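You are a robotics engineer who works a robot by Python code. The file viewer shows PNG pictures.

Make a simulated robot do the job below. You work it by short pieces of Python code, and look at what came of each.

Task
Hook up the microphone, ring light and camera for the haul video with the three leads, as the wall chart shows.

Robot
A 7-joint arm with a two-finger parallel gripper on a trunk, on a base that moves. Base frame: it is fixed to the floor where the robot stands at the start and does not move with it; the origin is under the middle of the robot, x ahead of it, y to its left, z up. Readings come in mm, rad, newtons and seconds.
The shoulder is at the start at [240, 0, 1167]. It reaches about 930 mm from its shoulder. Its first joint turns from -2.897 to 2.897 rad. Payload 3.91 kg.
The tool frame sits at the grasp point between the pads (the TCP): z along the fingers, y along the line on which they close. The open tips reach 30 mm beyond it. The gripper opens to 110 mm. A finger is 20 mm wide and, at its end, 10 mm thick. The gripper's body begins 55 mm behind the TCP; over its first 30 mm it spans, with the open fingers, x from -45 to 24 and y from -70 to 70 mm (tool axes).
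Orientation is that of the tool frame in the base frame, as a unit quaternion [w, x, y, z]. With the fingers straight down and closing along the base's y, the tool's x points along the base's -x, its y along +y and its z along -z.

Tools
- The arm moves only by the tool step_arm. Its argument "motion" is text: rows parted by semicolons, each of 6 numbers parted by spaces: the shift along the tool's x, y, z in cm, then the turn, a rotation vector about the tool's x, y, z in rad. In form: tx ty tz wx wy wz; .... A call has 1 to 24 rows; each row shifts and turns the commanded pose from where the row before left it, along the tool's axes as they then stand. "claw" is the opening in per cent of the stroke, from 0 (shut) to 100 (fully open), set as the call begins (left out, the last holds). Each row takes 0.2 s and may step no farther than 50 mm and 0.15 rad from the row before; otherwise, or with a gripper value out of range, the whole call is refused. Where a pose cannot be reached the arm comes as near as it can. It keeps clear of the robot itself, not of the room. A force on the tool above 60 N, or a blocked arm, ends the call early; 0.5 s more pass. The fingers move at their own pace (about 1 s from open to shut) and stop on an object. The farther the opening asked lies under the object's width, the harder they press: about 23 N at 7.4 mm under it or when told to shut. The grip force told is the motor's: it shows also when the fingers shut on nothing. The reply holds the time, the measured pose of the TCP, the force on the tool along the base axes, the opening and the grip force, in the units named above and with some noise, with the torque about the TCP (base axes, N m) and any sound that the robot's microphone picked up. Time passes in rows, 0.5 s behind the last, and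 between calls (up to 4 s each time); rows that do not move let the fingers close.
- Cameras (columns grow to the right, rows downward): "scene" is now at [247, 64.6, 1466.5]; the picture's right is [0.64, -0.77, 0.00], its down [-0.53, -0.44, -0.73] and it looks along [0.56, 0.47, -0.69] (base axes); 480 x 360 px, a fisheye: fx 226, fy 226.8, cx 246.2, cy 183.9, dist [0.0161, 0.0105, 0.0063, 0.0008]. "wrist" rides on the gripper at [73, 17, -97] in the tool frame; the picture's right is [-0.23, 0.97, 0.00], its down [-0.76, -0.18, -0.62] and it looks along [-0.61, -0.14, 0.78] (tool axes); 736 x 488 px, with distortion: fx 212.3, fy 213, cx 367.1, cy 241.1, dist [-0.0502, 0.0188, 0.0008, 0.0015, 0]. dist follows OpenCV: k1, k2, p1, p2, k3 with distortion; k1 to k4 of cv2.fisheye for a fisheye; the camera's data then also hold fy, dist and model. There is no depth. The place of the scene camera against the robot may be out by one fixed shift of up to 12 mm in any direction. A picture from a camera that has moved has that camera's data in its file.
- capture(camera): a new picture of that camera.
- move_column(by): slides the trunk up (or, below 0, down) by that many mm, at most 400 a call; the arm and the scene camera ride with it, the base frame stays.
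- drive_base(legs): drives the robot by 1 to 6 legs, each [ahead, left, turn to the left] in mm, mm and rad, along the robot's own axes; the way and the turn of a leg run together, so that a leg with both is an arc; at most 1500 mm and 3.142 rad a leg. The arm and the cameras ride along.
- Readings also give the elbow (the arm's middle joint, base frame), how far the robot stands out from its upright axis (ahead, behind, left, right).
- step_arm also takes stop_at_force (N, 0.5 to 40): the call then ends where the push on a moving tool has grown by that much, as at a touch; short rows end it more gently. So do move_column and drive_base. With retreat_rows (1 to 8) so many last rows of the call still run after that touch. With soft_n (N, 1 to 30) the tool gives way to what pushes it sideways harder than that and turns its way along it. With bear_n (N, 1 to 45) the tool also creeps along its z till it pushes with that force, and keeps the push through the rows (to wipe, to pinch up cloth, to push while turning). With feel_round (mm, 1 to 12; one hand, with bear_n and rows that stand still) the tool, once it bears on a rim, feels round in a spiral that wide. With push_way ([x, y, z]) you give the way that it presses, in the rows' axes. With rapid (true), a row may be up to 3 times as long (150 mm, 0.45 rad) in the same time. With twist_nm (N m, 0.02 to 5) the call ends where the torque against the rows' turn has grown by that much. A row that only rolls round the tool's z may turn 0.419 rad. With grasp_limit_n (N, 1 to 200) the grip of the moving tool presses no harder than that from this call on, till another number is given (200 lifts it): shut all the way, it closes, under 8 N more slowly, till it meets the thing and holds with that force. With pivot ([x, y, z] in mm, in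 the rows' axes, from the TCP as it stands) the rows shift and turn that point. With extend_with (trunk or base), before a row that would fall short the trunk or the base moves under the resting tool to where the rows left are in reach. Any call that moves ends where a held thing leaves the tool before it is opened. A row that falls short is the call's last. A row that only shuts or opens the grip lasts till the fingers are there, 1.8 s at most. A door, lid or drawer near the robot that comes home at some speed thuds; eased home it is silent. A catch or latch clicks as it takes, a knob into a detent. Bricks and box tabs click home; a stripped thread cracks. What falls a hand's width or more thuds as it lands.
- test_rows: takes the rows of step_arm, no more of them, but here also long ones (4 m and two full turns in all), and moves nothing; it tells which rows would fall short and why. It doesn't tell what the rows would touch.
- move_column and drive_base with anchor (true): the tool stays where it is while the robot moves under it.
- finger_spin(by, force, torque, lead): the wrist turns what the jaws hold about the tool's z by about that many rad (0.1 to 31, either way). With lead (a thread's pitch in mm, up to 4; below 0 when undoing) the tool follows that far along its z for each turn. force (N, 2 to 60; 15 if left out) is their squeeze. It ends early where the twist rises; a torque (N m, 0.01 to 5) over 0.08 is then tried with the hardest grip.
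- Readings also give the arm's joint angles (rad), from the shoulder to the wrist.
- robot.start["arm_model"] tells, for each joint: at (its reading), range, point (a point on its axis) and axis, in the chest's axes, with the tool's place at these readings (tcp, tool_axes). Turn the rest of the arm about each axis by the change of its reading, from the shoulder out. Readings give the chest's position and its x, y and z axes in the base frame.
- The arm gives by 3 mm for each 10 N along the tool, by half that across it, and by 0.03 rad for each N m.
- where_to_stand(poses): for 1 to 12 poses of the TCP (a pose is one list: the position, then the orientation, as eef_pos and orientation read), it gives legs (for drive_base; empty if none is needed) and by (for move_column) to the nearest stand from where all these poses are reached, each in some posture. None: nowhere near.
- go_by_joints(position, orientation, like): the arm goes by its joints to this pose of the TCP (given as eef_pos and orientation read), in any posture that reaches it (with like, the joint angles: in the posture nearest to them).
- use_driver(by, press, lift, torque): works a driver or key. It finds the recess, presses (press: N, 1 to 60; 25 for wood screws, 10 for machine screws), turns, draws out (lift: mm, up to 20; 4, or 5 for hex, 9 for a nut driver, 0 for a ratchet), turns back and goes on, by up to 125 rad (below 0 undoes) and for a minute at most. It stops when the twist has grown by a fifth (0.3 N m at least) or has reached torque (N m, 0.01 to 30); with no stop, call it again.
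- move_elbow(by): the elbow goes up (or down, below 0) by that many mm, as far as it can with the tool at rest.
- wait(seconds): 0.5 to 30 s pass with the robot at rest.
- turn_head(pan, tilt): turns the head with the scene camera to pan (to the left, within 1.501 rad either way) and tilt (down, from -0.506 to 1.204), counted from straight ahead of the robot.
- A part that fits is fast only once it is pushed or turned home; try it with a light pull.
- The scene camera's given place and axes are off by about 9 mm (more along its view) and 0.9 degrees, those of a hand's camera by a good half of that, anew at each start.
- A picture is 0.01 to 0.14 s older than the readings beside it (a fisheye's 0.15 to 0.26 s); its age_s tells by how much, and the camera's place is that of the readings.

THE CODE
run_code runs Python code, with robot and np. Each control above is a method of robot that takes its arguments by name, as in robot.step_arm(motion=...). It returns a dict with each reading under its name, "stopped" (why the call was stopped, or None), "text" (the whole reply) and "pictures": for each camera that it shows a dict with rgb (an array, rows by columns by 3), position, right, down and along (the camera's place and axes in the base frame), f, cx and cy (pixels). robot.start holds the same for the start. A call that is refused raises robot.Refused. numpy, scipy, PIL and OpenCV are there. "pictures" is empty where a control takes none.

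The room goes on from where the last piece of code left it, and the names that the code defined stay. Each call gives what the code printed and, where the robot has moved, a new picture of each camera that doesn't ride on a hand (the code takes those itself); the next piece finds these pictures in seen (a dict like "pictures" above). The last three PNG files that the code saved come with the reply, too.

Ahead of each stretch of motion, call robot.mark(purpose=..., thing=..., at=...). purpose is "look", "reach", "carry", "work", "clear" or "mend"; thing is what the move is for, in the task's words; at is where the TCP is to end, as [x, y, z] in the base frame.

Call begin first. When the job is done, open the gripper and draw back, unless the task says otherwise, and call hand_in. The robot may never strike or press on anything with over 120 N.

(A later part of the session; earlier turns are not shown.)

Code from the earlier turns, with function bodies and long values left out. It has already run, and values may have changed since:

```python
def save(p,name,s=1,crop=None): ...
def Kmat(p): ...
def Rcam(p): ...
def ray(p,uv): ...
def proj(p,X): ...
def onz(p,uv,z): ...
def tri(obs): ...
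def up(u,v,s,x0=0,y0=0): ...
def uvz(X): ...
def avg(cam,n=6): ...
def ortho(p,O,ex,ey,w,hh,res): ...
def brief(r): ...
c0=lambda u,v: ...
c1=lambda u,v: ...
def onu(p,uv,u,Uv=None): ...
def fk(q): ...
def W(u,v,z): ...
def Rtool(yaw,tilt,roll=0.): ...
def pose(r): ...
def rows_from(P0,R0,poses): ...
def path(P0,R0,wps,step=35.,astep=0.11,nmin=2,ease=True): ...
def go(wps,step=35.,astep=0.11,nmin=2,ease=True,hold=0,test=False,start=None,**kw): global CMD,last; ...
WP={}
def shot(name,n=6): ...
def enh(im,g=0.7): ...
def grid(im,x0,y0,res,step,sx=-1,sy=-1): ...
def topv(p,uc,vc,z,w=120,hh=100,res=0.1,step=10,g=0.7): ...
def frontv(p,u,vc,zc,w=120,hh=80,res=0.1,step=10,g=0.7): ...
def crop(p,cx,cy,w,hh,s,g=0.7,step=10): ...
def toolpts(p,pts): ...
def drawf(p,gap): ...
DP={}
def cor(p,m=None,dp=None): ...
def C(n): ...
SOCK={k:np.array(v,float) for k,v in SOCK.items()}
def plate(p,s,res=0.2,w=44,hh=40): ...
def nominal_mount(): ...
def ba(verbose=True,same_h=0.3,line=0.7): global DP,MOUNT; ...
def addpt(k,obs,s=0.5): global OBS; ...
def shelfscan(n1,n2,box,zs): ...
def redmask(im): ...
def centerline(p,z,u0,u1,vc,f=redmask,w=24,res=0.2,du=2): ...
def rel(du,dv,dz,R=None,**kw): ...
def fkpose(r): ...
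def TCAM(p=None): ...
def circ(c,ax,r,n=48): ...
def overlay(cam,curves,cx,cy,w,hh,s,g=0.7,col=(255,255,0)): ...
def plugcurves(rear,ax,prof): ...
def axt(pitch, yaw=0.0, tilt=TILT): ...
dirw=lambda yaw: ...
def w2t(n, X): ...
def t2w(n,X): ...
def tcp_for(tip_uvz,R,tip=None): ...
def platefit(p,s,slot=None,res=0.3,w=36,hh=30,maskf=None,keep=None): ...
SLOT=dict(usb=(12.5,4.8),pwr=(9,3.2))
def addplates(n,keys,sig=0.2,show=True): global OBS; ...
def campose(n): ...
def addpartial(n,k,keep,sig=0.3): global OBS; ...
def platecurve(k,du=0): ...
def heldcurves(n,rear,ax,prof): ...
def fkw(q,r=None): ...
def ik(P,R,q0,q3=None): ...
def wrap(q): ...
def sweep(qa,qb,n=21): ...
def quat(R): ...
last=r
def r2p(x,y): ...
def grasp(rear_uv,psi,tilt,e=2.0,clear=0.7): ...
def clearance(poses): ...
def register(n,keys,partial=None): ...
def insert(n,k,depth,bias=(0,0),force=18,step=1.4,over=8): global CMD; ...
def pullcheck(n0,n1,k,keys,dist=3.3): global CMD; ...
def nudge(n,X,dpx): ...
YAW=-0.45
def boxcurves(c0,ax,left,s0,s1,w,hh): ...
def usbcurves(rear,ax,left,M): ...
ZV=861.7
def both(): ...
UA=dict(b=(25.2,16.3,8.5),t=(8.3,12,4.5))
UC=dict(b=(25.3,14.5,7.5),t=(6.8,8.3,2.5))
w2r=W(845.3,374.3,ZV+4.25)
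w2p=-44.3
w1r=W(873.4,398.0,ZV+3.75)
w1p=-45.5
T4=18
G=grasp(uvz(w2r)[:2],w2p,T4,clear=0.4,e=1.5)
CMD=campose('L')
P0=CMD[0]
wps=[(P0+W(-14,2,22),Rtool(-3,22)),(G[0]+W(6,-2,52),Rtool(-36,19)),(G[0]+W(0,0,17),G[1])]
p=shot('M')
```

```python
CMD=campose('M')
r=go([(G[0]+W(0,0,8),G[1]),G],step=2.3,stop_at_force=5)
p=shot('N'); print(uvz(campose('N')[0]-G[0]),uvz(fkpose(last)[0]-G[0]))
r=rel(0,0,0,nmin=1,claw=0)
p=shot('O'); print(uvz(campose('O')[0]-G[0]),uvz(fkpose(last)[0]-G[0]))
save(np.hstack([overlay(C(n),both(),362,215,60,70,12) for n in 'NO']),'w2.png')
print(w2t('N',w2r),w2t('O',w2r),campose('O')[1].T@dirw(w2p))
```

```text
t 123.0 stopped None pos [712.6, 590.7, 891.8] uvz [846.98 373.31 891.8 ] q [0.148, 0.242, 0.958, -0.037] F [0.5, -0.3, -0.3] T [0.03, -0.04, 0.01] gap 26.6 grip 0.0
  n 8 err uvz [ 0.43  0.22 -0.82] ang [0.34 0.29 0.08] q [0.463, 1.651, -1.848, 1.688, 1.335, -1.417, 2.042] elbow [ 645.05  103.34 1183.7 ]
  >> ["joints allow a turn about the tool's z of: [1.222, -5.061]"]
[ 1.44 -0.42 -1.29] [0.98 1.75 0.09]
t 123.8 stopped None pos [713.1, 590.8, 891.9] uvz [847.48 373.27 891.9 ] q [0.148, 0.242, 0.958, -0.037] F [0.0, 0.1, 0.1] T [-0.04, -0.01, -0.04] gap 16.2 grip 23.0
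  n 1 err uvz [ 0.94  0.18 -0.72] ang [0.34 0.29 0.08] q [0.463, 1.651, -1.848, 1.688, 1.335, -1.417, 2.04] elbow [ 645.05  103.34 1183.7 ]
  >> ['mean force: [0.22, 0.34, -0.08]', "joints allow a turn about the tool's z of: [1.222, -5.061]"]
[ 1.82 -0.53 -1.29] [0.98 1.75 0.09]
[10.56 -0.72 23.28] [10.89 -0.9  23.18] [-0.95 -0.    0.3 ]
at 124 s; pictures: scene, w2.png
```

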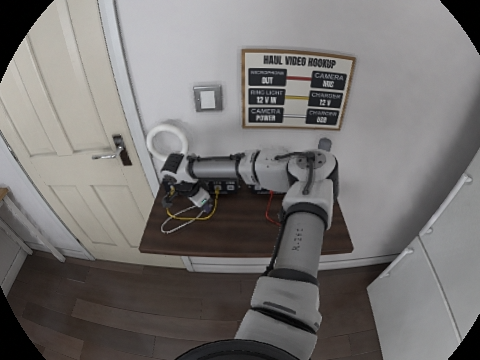

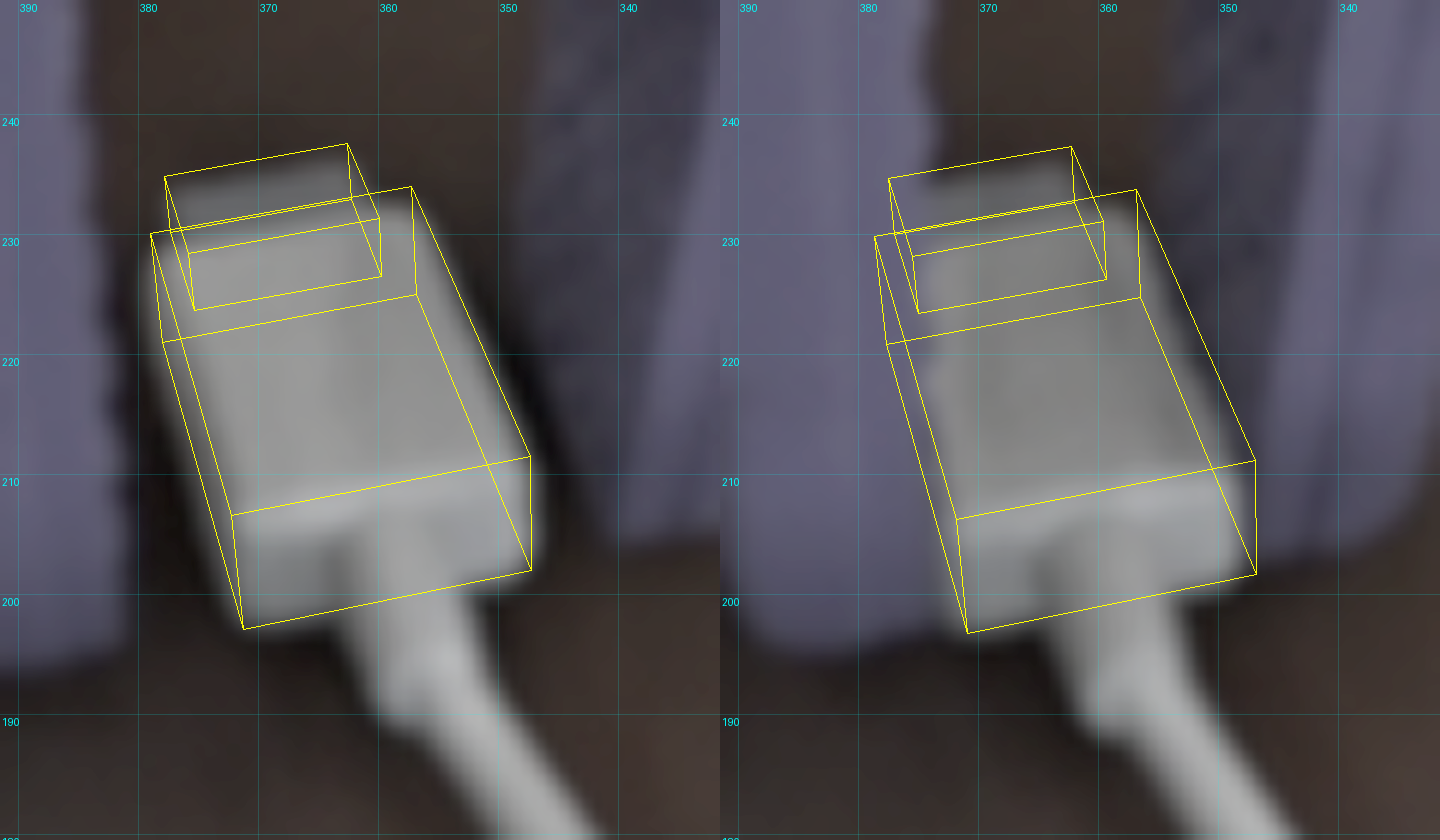

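```python
a=campose('O')[1].T@dirw(w2p); TH=float(np.degrees(np.arctan2(a[2],-a[0]))); print('tilt',TH)
REAR=np.array([11.1,0,23.9]); AX=axt(0,0,TH); TIP=REAR+33.5*AX; LEFT=np.array([0,1.,0])
R0=Rtool(YAW,TH)
CMD=campose('O'); P0=CMD[0]
wps=[(P0+W(2,-3,34),Rtool(-42,TH)),(W(852,338,950),Rtool(-26,TH)),(W(862,294,940),Rtool(-6,TH)),(tcp_for(SOCK['usb']+[-8,0,0],R0),R0)]
print(clearance(path(*CMD,wps,15,0.1)),clearance([(tcp_for(SOCK['usb']+[9,0,0],R0),R0)]))
robot.mark(purpose='carry',thing='white lead to charger USB',at=list(map(float,tcp_for(SOCK['usb']+[8.3,0,0],R0))))
r=go(wps,step=15)
p=shot('P')
save(p['rgb'][::-1,::-1],'w.png',2)
register('P',['c19','pwr','ph'])
def held(n,M): return [t2w(n,c) for c in usbcurves(REAR,AX,LEFT,M)]
def slotcurve(k):
    s=SOCK[k]; return [np.array([W(s[0],s[1]+a*SLOT[k][0]/2,s[2]+b*SLOT[k][1]/2) for a,b in [(1,1),(1,-1),(-1,-1),(-1,1),(1,1)]])]+platecurve(k)[:1]
save(np.hstack([overlay(TCAM(WP['O']),usbcurves(REAR,AX,LEFT,UA),362,222,70,80,10),overlay(C('P'),slotcurve('usb')+held('P',UA),362,222,70,80,10)]),'w2.png')
print('tip',uvz(t2w('P',TIP))-SOCK['usb'], 'left',uvz(campose('P')[1]@LEFT))
save(topv(avg('scene',6),820,340,867+2,500,340,0.5,50),'top2.png')
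```

```text
tilt 17.508495471037364
[43. 45. 45. 44. 44. 45. 45. 46. 46. 44. 40. 34. 27. 20.] [3.]
t 126.9 stopped None pos [773.0, 517.3, 924.4] uvz [885.   286.19 924.4 ] q [0.152, -0.131, 0.979, 0.02] F [-0.1, 1.0, -0.9] T [0.04, -0.01, -0.03] gap 16.2 grip 22.7
  n 13 err uvz [-1.24  1.45  1.37] ang [-0.04 -0.14 -0.18] q [0.747, 1.695, -1.801, 1.744, 1.377, -1.162, 1.07] elbow [ 595.5   17.2 1205.1]
  >> ["joints allow a turn about the tool's z of: [2.618, -4.014]"]
reg P [-0.33 -0.41 -1.04] [ 0.05 -0.04 -0.04] res px [[0.03, -0.02], [-0.08, 0.0], [0.02, 0.0]]
tip [-9.11  1.19  2.08] left [ 0.01  1.   -0.  ]
at 127 s; pictures: scene, w.png, w2.png, top2.png
```

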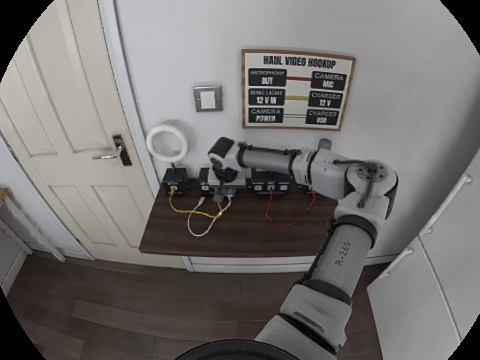

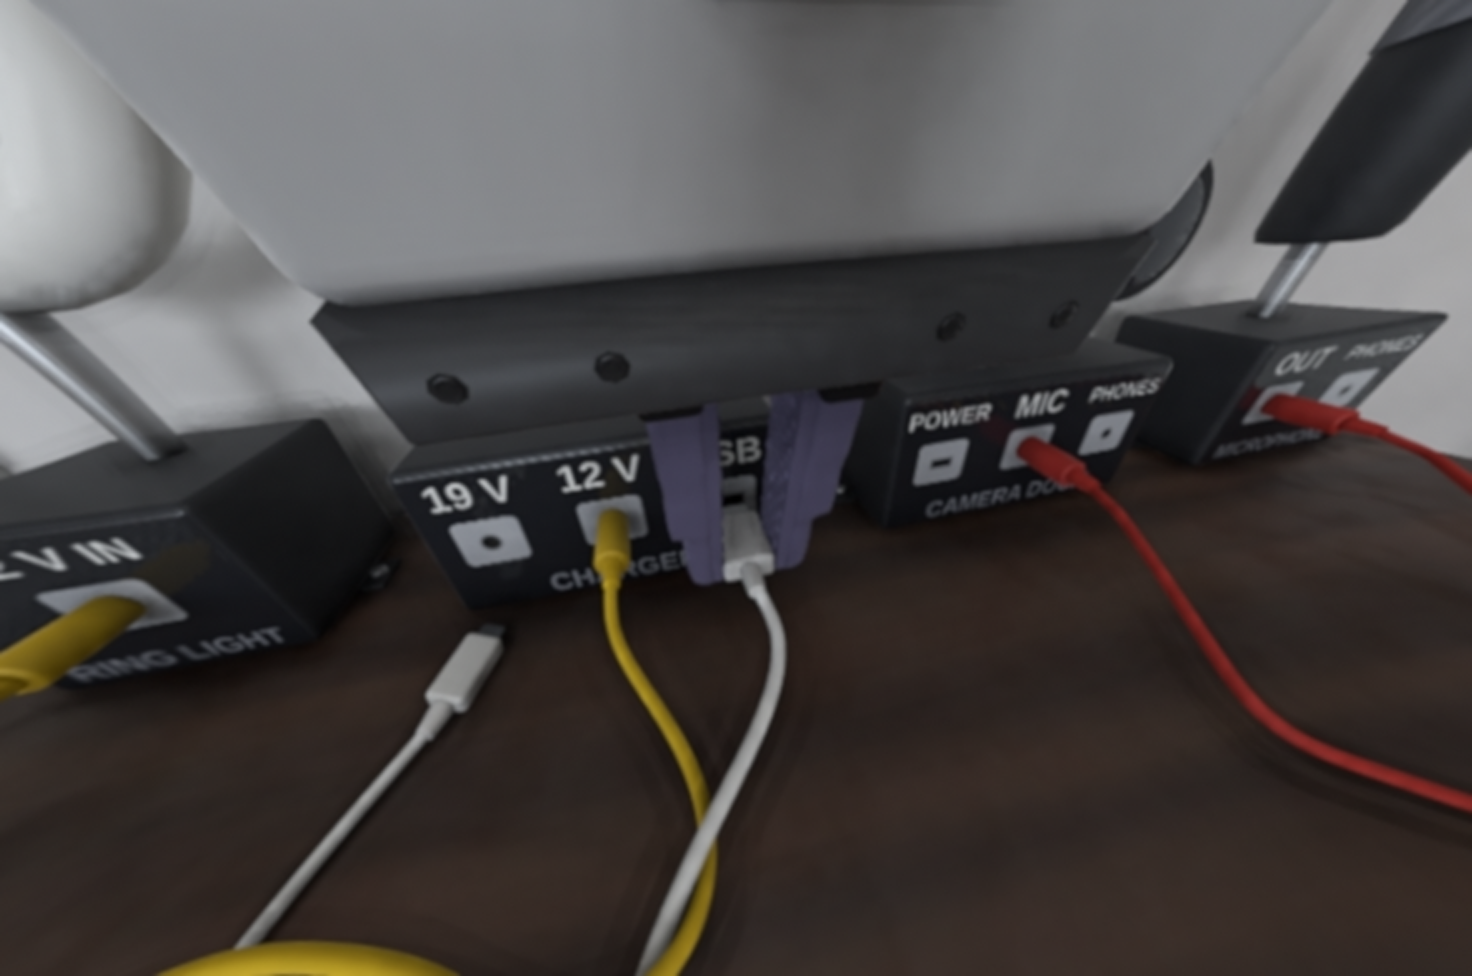

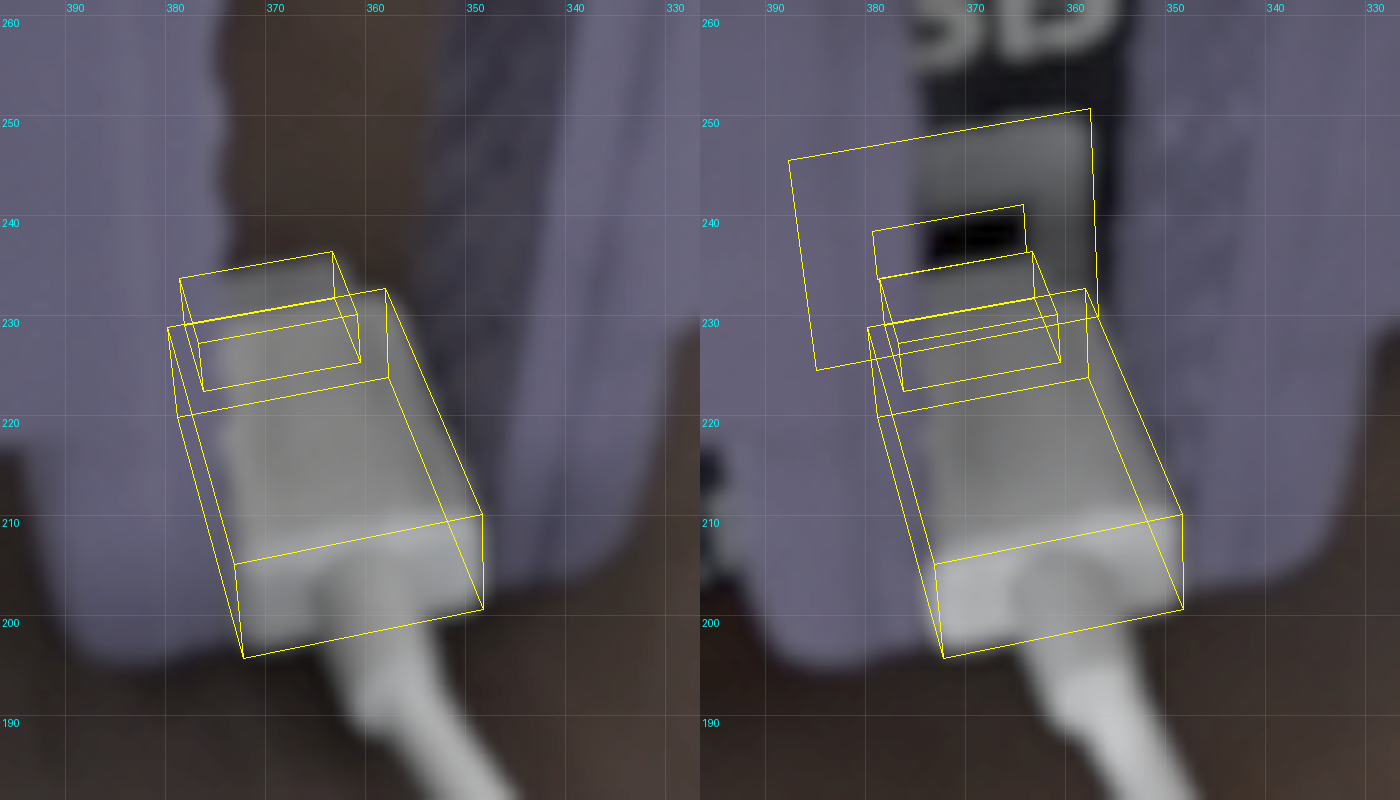

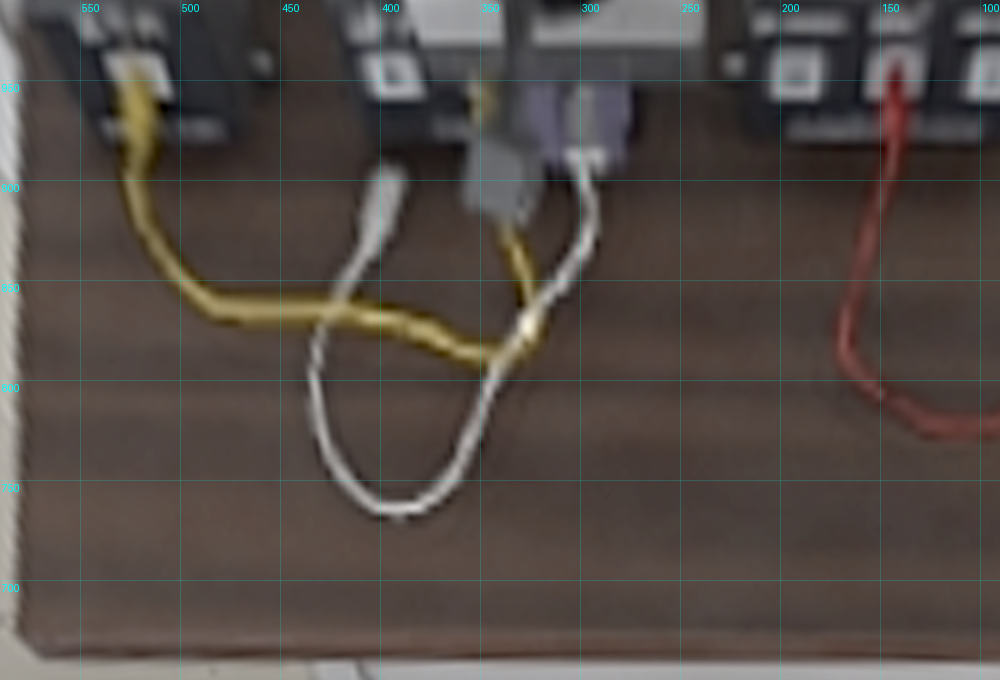

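```python
robot.mark(purpose='work',thing='white plug into charger USB',at=list(map(float,tcp_for(SOCK['usb']+[8.3,0,0],R0))))
r=insert('P','usb',8.3,bias=(0,0.0),over=9,step=1.3)
p=shot('Q'); register('Q',['c19','pwr','ph']); print('tip',uvz(t2w('Q',TIP))-SOCK['usb'])
save(np.hstack([overlay(C(n),slotcurve('usb')+held(n,UA),362,222,70,80,10) for n in 'PQ']),'w2.png')
save(np.hstack([crop(C(n),362,222,70,80,10,step=100) for n in 'PQ']),'w1.png')
```

```text
tip [-9.11  1.19  2.08] axis deg [-0.61  0.16]
t 131.8 stopped stopped in row 20: the force on the tool changed by as much as was asked; the commanded pose now lies on the row's line, as far along as the tool got pos [789.6, 521.1, 923.4] uvz [902.01 285.3  923.4 ] q [0.148, -0.133, 0.98, 0.021] F [-5.0, 0.5, 4.1] T [0.03, 0.01, 0.05] gap 16.1 grip 22.9
  n 21 err uvz [-9.46  0.59  0.45] ang [0.17 0.48 0.21] q [0.721, 1.672, -1.791, 1.667, 1.393, -1.173, 1.014] elbow [ 598.18   30.27 1199.9 ]
  >> ["joints allow a turn about the tool's z of: [3.665, -4.014]", 'heard: snap', "stopped in row 20: the force on the tool changed by as much as was asked; the commanded pose now lies on the row's line, as far along as the tool got"]
reg Q [ 0.49 -1.01 -1.62] [ 0.11 -0.   -0.05] res px [[0.03, -0.04], [0.02, 0.0], [-0.04, 0.0]]
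tip [7.47 0.05 0.5 ]
at 132 s; pictures: scene, w2.png, w1.png
```

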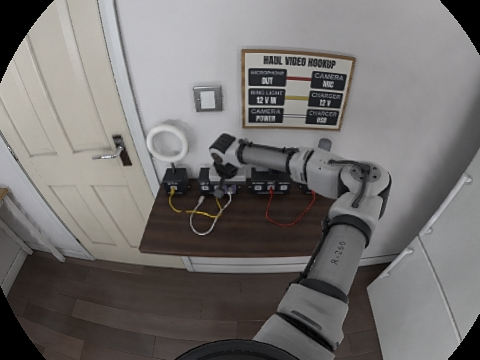

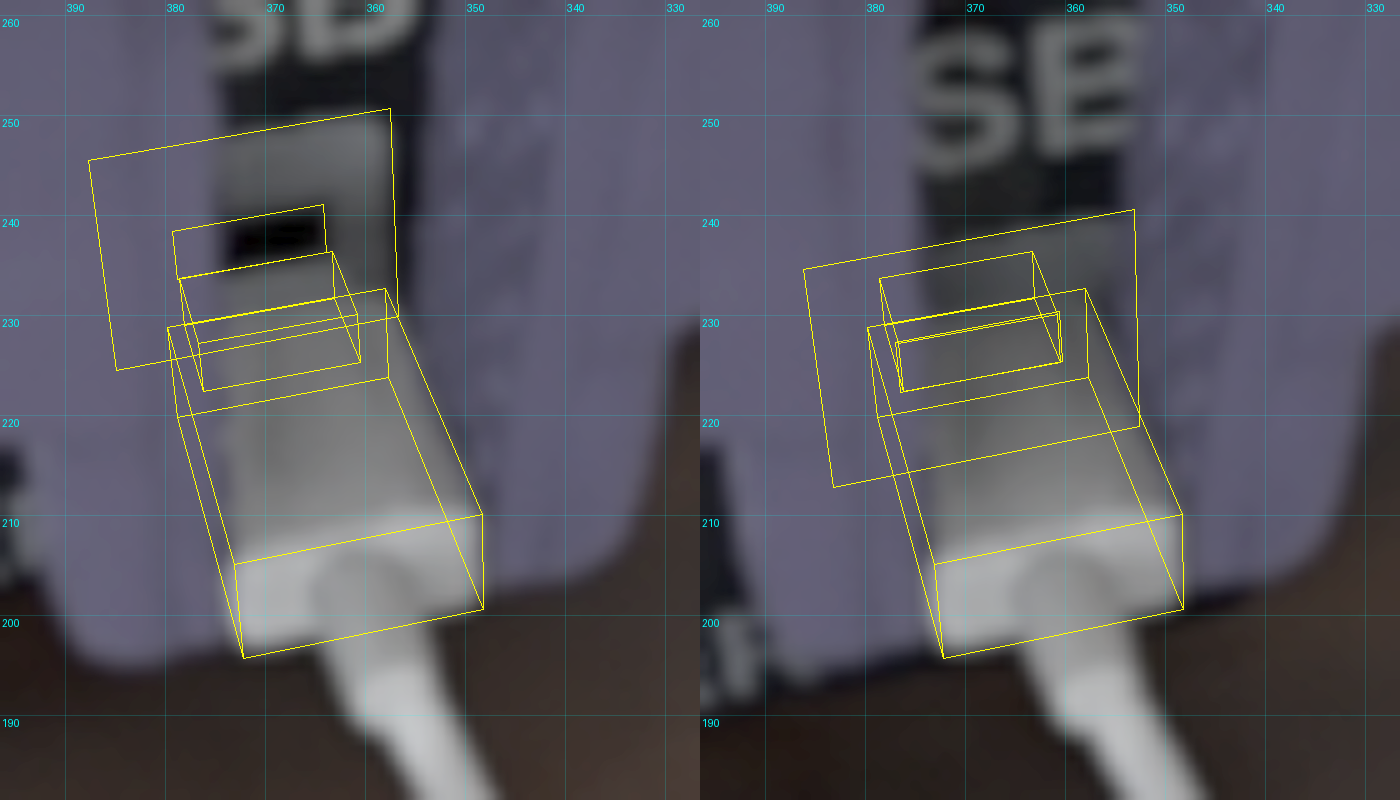

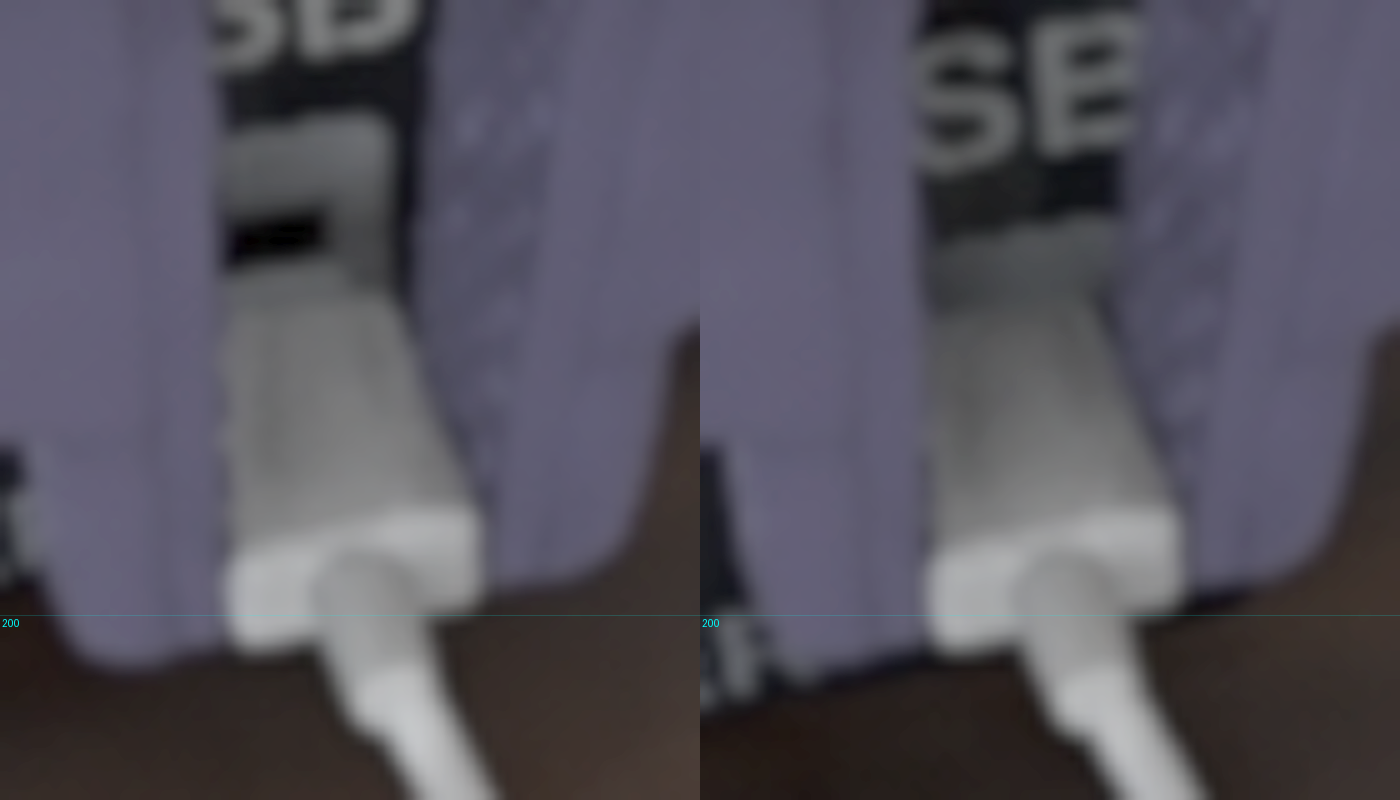

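```python
F,back=pullcheck('Q','R','usb',['c19','pwr','ph'],dist=3.3)
assert back<1.2 and F>1.0
robot.mark(purpose='clear',thing='white plug in charger USB',at=list(map(float,CMD[0]+W(-18,0,30))))
r=rel(0,0,0,nmin=1,claw=25)
p=shot('S'); register('S',['c19','pwr','ph'])
save(p['rgb'][::-1,::-1],'w.png',2)
save(topv(avg('scene',6),820,340,867+2,500,340,0.5,50),'top2.png')
save(np.hstack([topv(C(n),890,392,ZV+7.3,70,80,0.09,5) for n in 'RS']),'top.png')
```

```text
t 133.8 stopped None pos [789.2, 521.1, 923.0] uvz [901.62 285.41 923.  ] q [0.156, -0.134, 0.979, 0.019] F [1.4, 2.9, 3.3] T [0.13, -0.13, 0.04] gap 16.1 grip 22.8
  n 9 err uvz [ 3.02  0.69 -0.74] ang [-0.38 -0.96  0.06] q [0.724, 1.674, -1.794, 1.682, 1.372, -1.166, 1.028] elbow [ 600.04   24.02 1200.1 ]
  >> ['mean force: [1.76, 2.22, 3.0]', "joints allow a turn about the tool's z of: [3.665, -4.014]"]
reg R [ 0.63 -0.62 -0.28] [ 0.06  0.02 -0.05] res px [[0.0, -0.03], [0.07, -0.01], [-0.05, 0.01]]
pull F [2.3  1.65 3.  ] tip [7.47 0.05 0.5 ] -> [7.4  0.01 0.57]
t 135.7 stopped None pos [789.9, 521.5, 925.3] uvz [902.4  285.61 925.3 ] q [0.156, -0.134, 0.979, 0.02] F [0.4, -0.5, 0.1] T [-0.03, 0.01, 0.0] gap 28.2 grip 0.2
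  n 1 err uvz [1.02 0.87 2.01] ang [ 0.04  0.01 -0.04] q [0.726, 1.676, -1.787, 1.682, 1.375, -1.171, 1.026] elbow [ 601.5    24.02 1200.5 ]
  >> ['mean force: [-0.04, 0.19, -0.14]', "joints allow a turn about the tool's z of: [3.665, -4.014]"]
reg S [-0.36  0.19  0.26] [-0.01  0.01  0.03] res px [[-0.0, 0.01], [-0.05, 0.01], [0.04, -0.01]]
at 136 s; pictures: scene, w.png, top2.png, top.png
```

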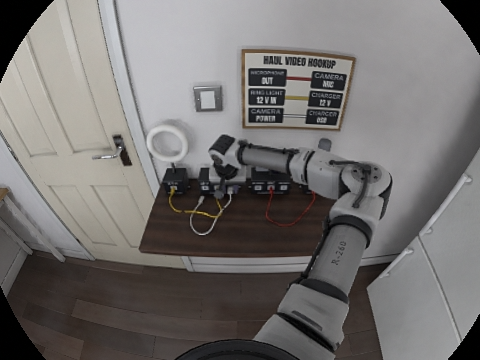

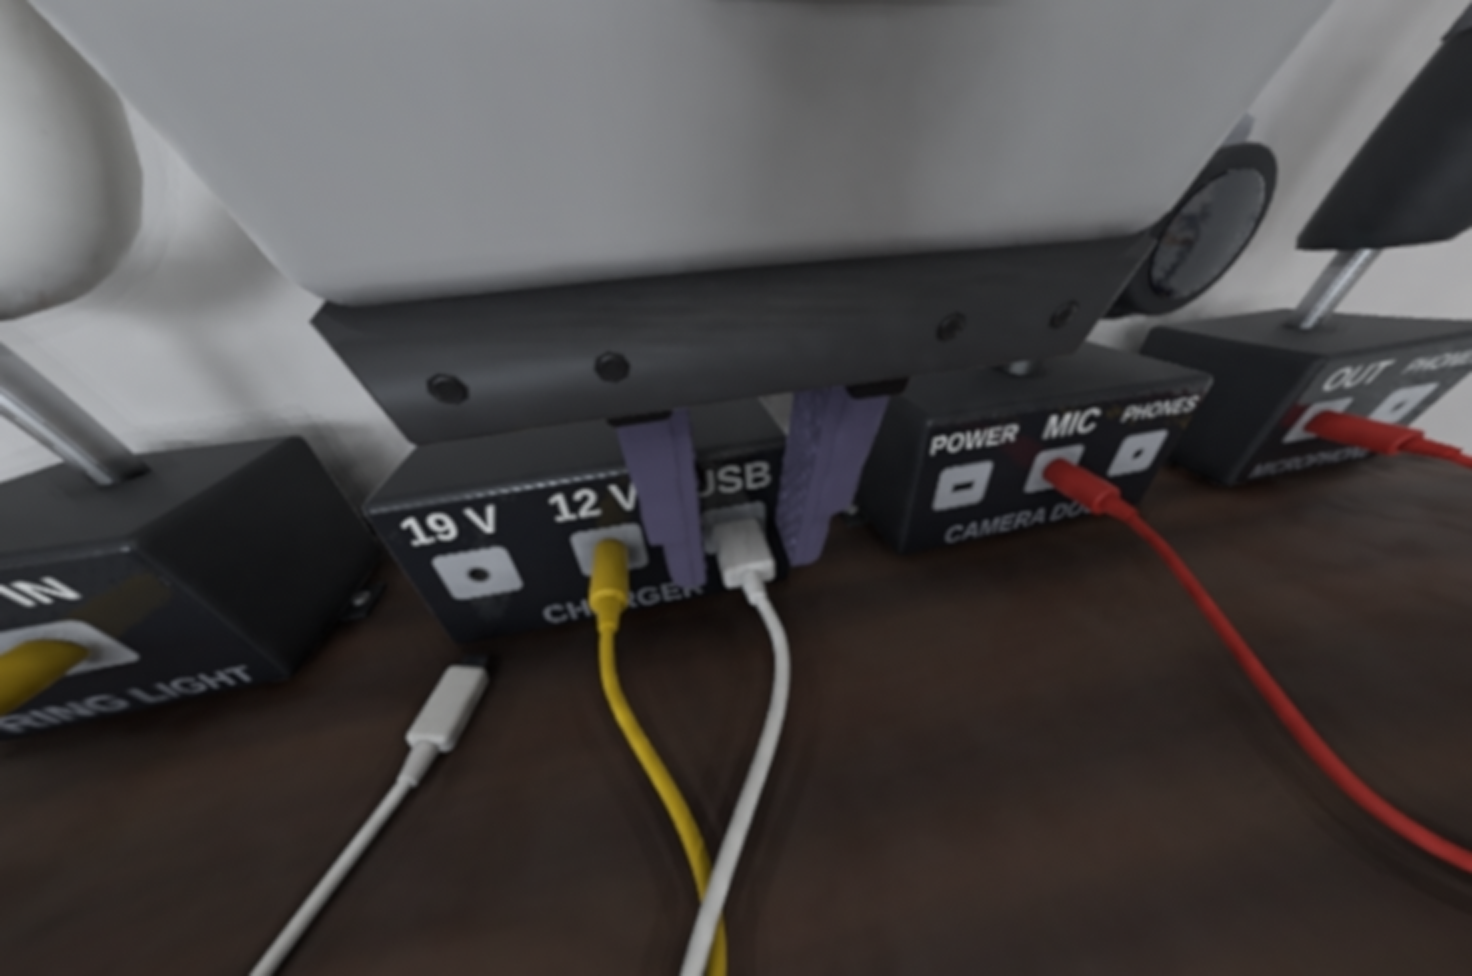

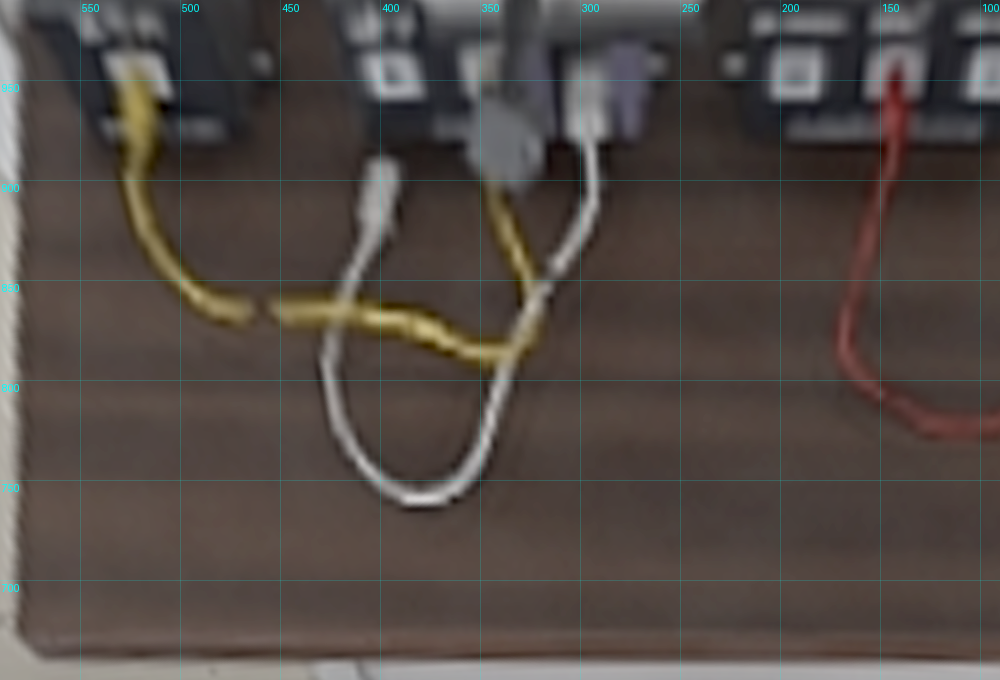

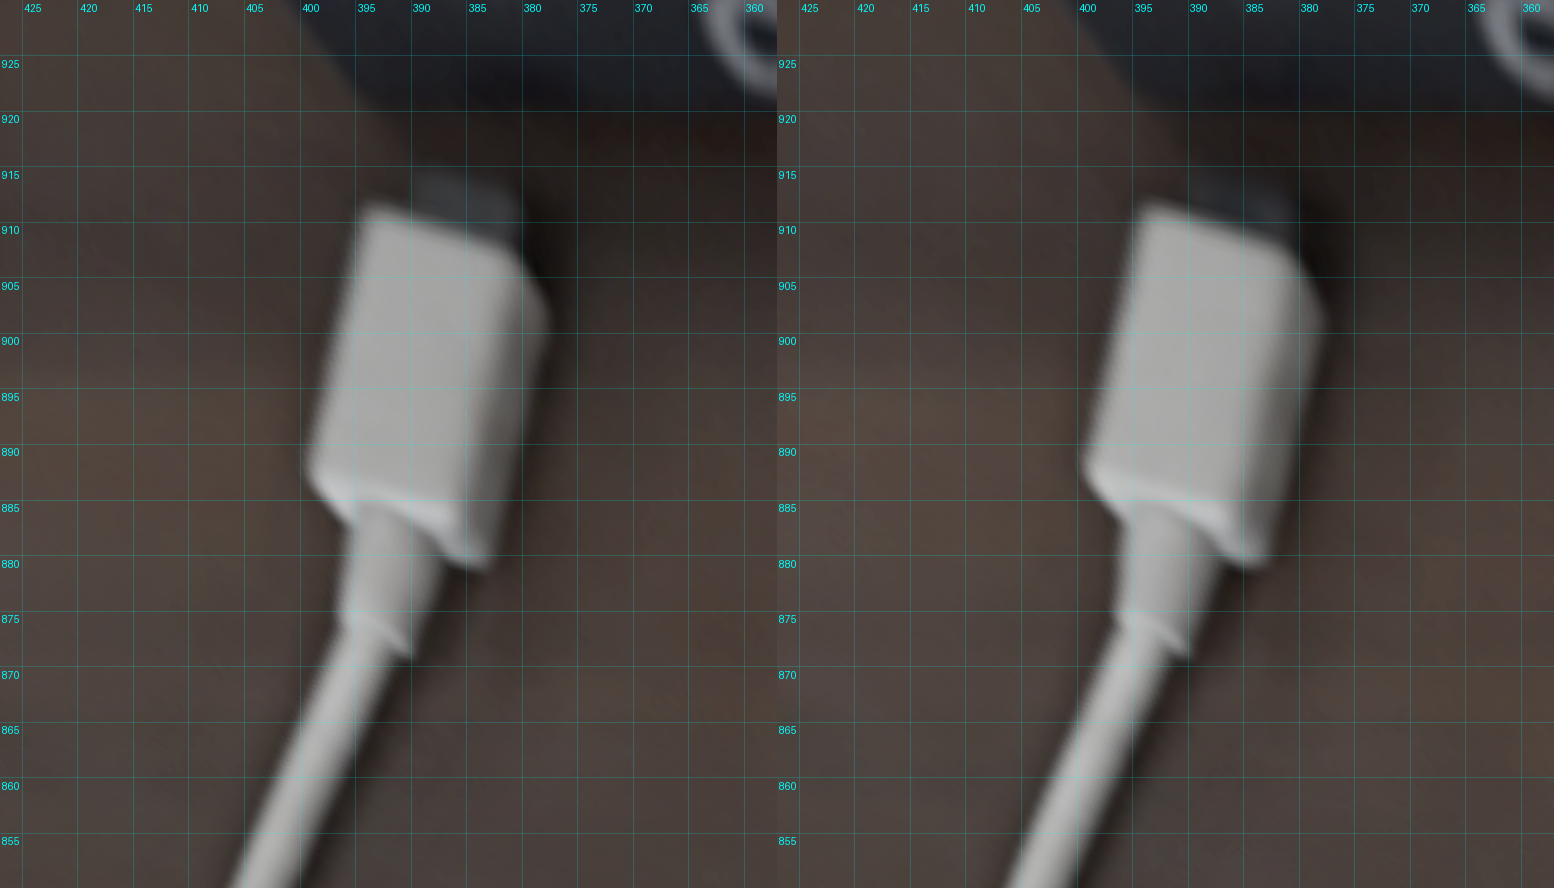

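```python
psS=avg('scene',10)
save(psS,'s.png',10,(160,165,250,245))
d=ray(C('P'),r2p(320,945)); 
for t in (40,50,60,70,80,90):
    X=C('P')['position']+d*t; print(t,uvz(X),uvz(onz(psS,proj(psS,X),869)))
print(uvz(C('P')['position']))
w1p=-11.6; w1r=W(885.4,392.9,ZV+3.75); UC=dict(b=(25,13.7,7.5),t=(6.8,8.3,2.5))
save(overlay(C('S'),usbcurves(w1r,dirw(w1p),dirw(w1p+90),UC),510,135,90,80,12),'w1.png')
```

```text
40 [794.94 329.76 965.22] [881.99 347.54 869.  ]
50 [797.48 335.39 957.35] [876.61 352.44 869.  ]
60 [800.01 341.02 949.48] [871.39 357.18 869.  ]
70 [802.54 346.65 941.62] [866.33 361.79 869.  ]
80 [805.07 352.28 933.75] [861.42 366.26 869.  ]
90 [807.6  357.91 925.88] [856.65 370.61 869.  ]
[784.81 307.25 996.69]
at 136 s; pictures: s.png, w1.png
```

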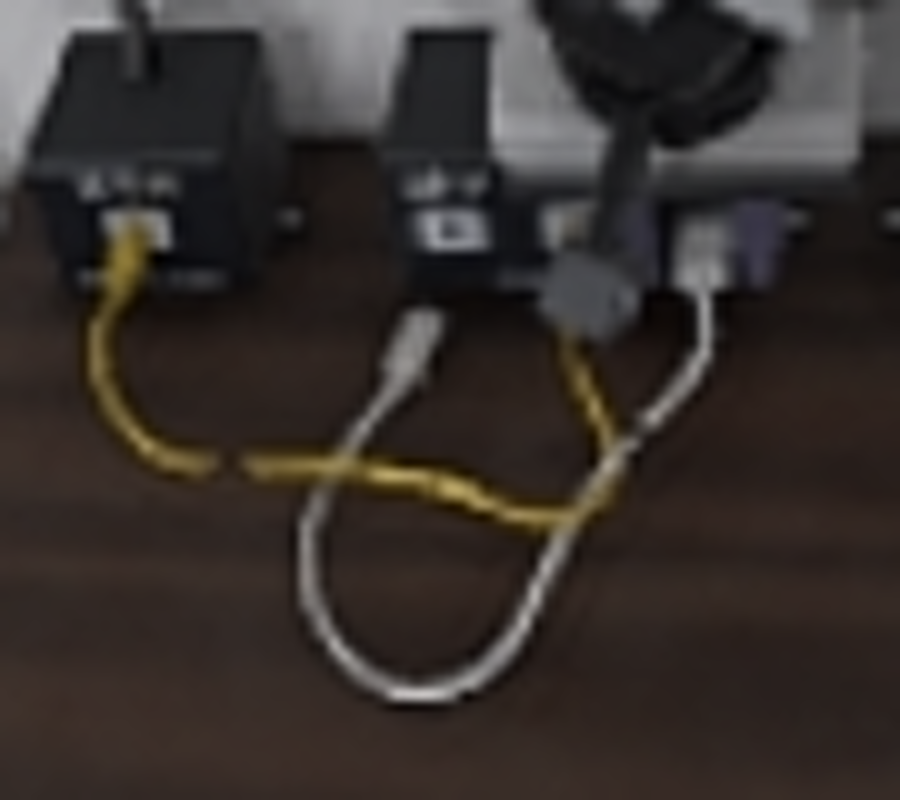

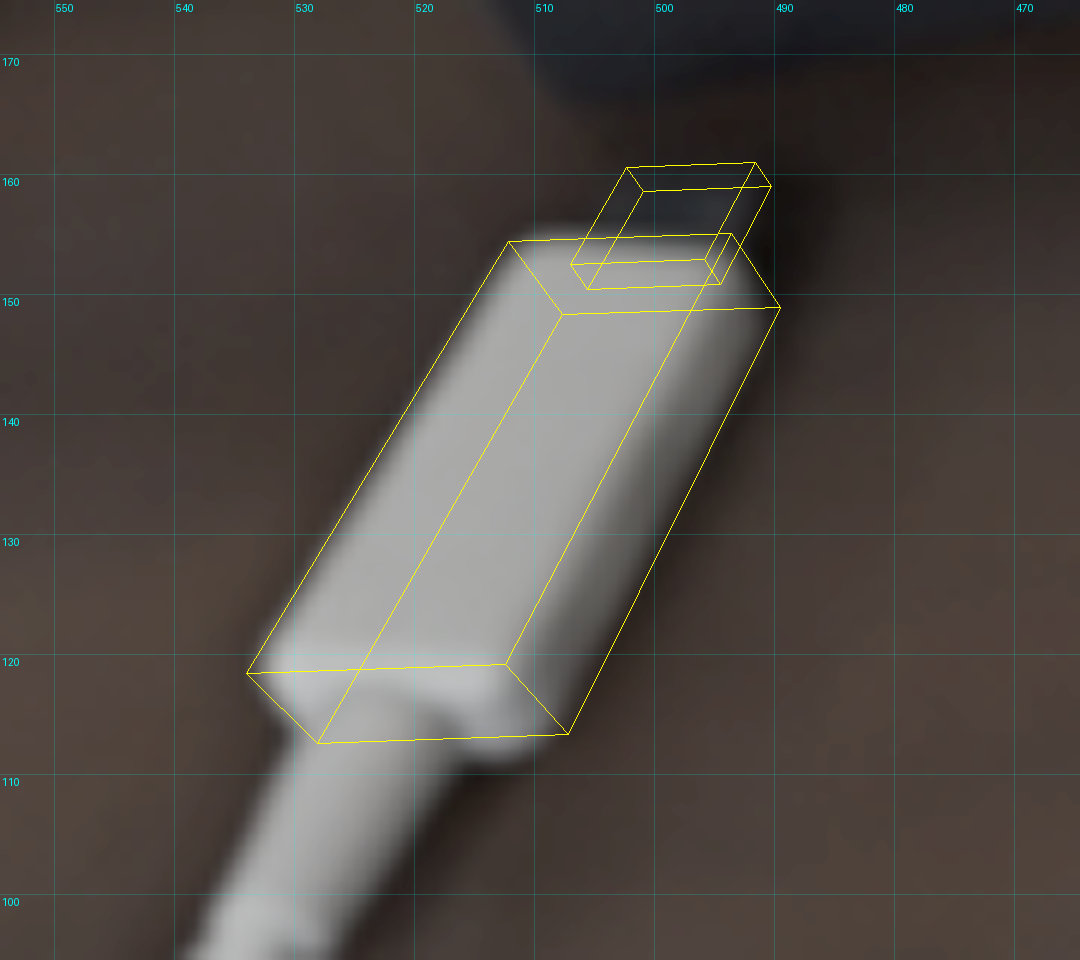

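```python
T5=24
G=grasp(uvz(w1r)[:2],w1p,T5,clear=0.3,e=1.0)
CMD=campose('S'); P0=CMD[0]
wps=[(P0+W(-12,2,24),Rtool(-1,19)),(W(880,340,956),Rtool(-6,22)),(G[0]+W(-3,-4,48),Rtool(-11,T5)),(G[0]+W(0,0,15),G[1])]
print(clearance(path(*CMD,wps,16,0.1)),clearance([G]))
robot.mark(purpose='reach',thing='white lead, small plug',at=list(map(float,G[0])))
r=go(wps,step=16,astep=0.1,claw=23)
p=shot('T'); print(uvz(campose('T')[0]-G[0]),uvz(fkpose(last)[0]-G[0]))
save(p['rgb'][::-1,::-1],'w.png',2)
def w1c(): return usbcurves(w1r,dirw(w1p),dirw(w1p+90),UC)
save(overlay(C('T'),w1c(),365,200,90,70,12),'w1.png')
```

```text
[ 9. 13. 17. 20. 22. 22. 22. 21. 21. 22. 22. 22. 21.] [21.]
t 138.8 stopped None pos [741.0, 619.1, 904.6] uvz [882.06 392.86 904.6 ] q [0.206, -0.032, 0.978, 0.005] F [0.1, 0.6, 0.0] T [-0.02, -0.04, 0.0] gap 24.9 grip 0.0
  n 13 err uvz [-1.32 -0.46 -2.77] ang [-0.15  0.25 -0.56] q [0.482, 1.656, -1.847, 1.703, 1.19, -1.248, 1.543] elbow [ 642.2    96.97 1190.8 ]
  >> ["joints allow a turn about the tool's z of: [2.618, -4.538]"]
[-0.14 -0.77 11.98] [-0.46 -1.64 10.93]
at 139 s; pictures: scene, w.png, w1.png
```

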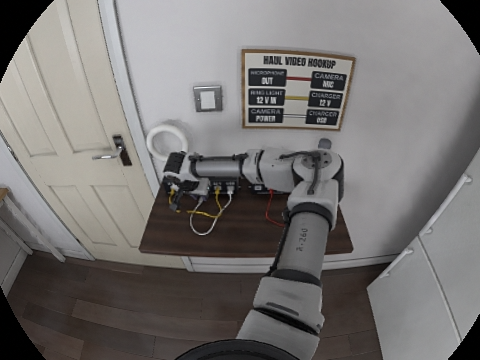

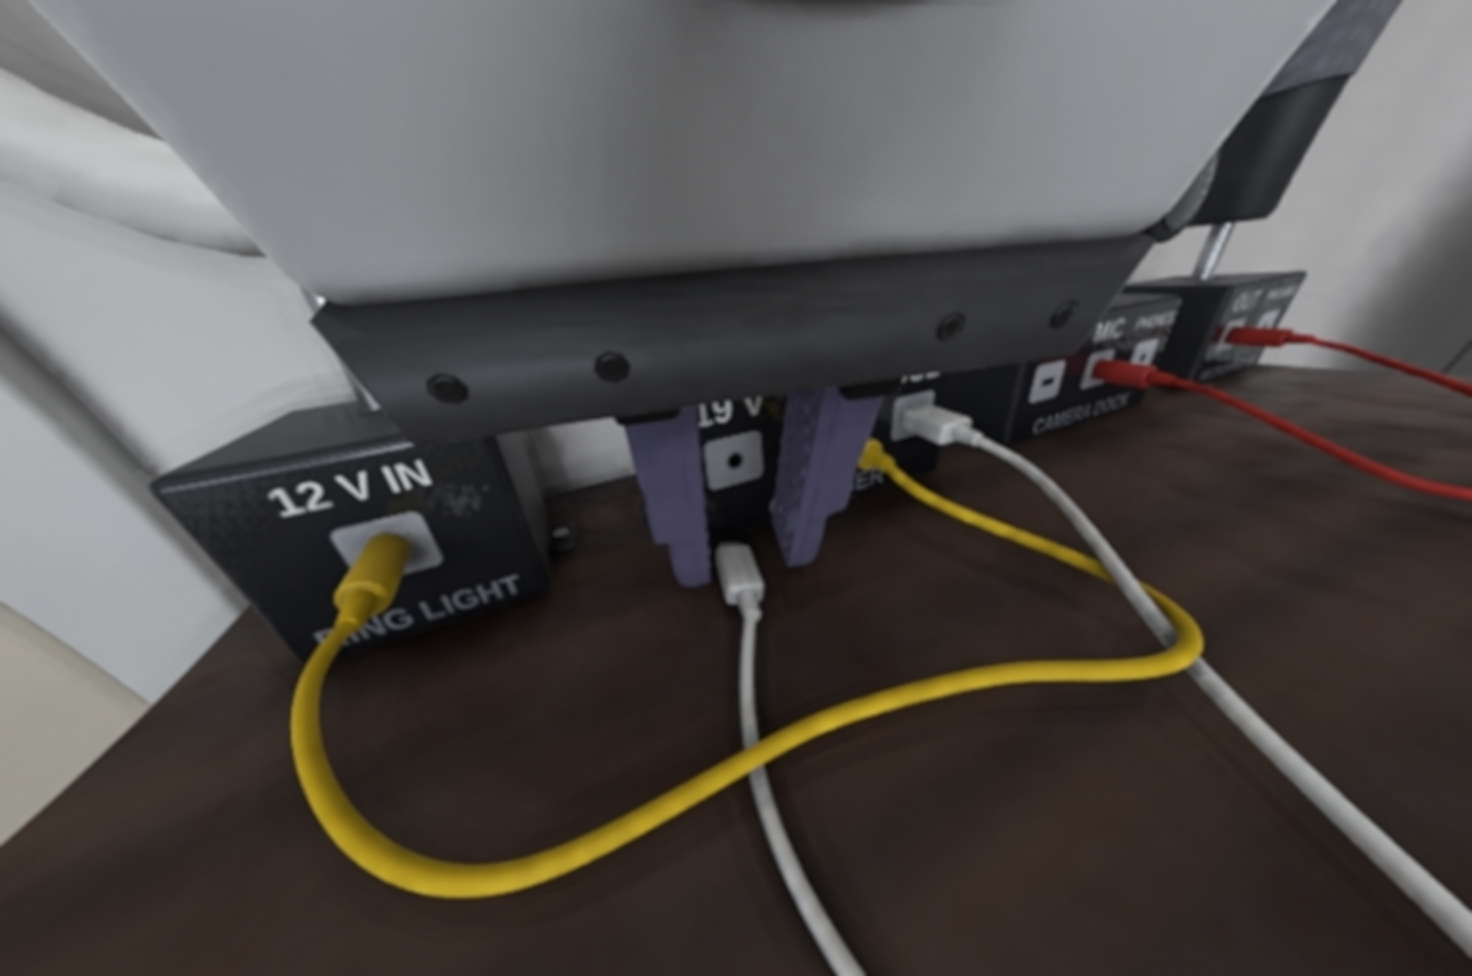

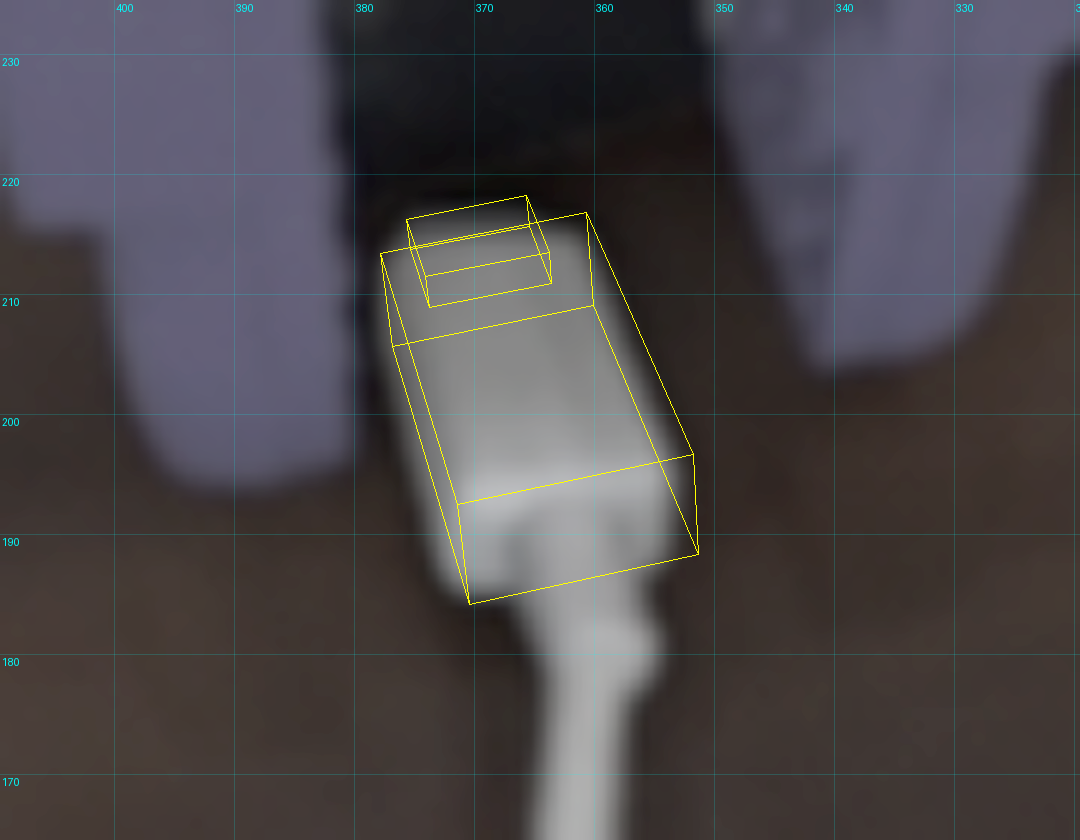

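```python
register('T',['c19','pwr'])
c=C('T'); w1r=onz(c,(362.3,190.2),ZV+3.9); print(uvz(w1r)); w1p=-12.3
G=grasp(uvz(w1r)[:2],w1p,T5,clear=0.2,e=1.0)
CMD=campose('T'); print(uvz(G[0]-CMD[0]))
r=go([(G[0]+W(0,0,7),G[1]),G],step=2.2,stop_at_force=5)
p=shot('U'); register('U',['c19']); print(uvz(campose('U')[0]-G[0]),uvz(fkpose(last)[0]-G[0]))
r=rel(0,0,0,nmin=1,claw=0)
p=shot('V'); print(uvz(campose('V')[0]-G[0]),uvz(fkpose(last)[0]-G[0]))
save(np.hstack([overlay(C(n),w1c(),362,215,60,70,12) for n in 'UV']),'w2.png')
save(np.hstack([crop(C(n),362,215,60,70,12,step=100) for n in 'UV']),'w1.png')
print(w2t('U',w1r),w2t('V',w1r),campose('V')[1].T@dirw(w1p))
```

```text
reg T [-0.72  0.25  0.04] [-0.05 -0.08 -0.04] res px [[-0.04, -0.0], [0.01, 0.02]]
[885.55 392.68 865.6 ]
[  0.49   1.5  -12.29]
t 141.4 stopped None pos [741.9, 620.8, 890.3] uvz [883.39 394.25 890.3 ] q [0.206, -0.032, 0.978, 0.005] F [-0.2, -0.9, 0.3] T [-0.01, 0.03, -0.02] gap 24.7 grip 0.0
  n 8 err uvz [-0.14  1.12 -1.97] ang [-0.14  0.25  0.14] q [0.475, 1.634, -1.861, 1.691, 1.168, -1.239, 1.548] elbow [ 646.38  103.27 1181.7 ]
  >> ["joints allow a turn about the tool's z of: [2.443, -4.538]"]
reg U [-0.43 -0.12  0.02] [ 0.02 -0.05  0.01] res px [[-0.02, -0.01]]
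[ 0.06 -0.09 -0.51] [-0.08 -0.8  -1.98]
t 142.2 stopped None pos [741.9, 620.8, 890.4] uvz [883.39 394.25 890.4 ] q [0.206, -0.032, 0.978, 0.006] F [-0.6, 0.6, -0.4] T [0.05, 0.02, 0.01] gap 11.9 grip 23.2
  n 1 err uvz [-0.14  1.12 -1.87] ang [-0.04  0.23  0.16] q [0.475, 1.634, -1.861, 1.691, 1.168, -1.239, 1.548] elbow [ 646.38  103.27 1181.7 ]
  >> ['mean force: [-0.22, 0.1, 0.27]', "joints allow a turn about the tool's z of: [2.443, -4.538]"]
[ 0.35  0.39 -0.21] [-0.08 -0.8  -1.98]
[ 8.67  0.08 24.76] [ 8.98 -0.46 24.96] [-0.92 -0.    0.4 ]
at 142 s; pictures: scene, w2.png, w1.png
```

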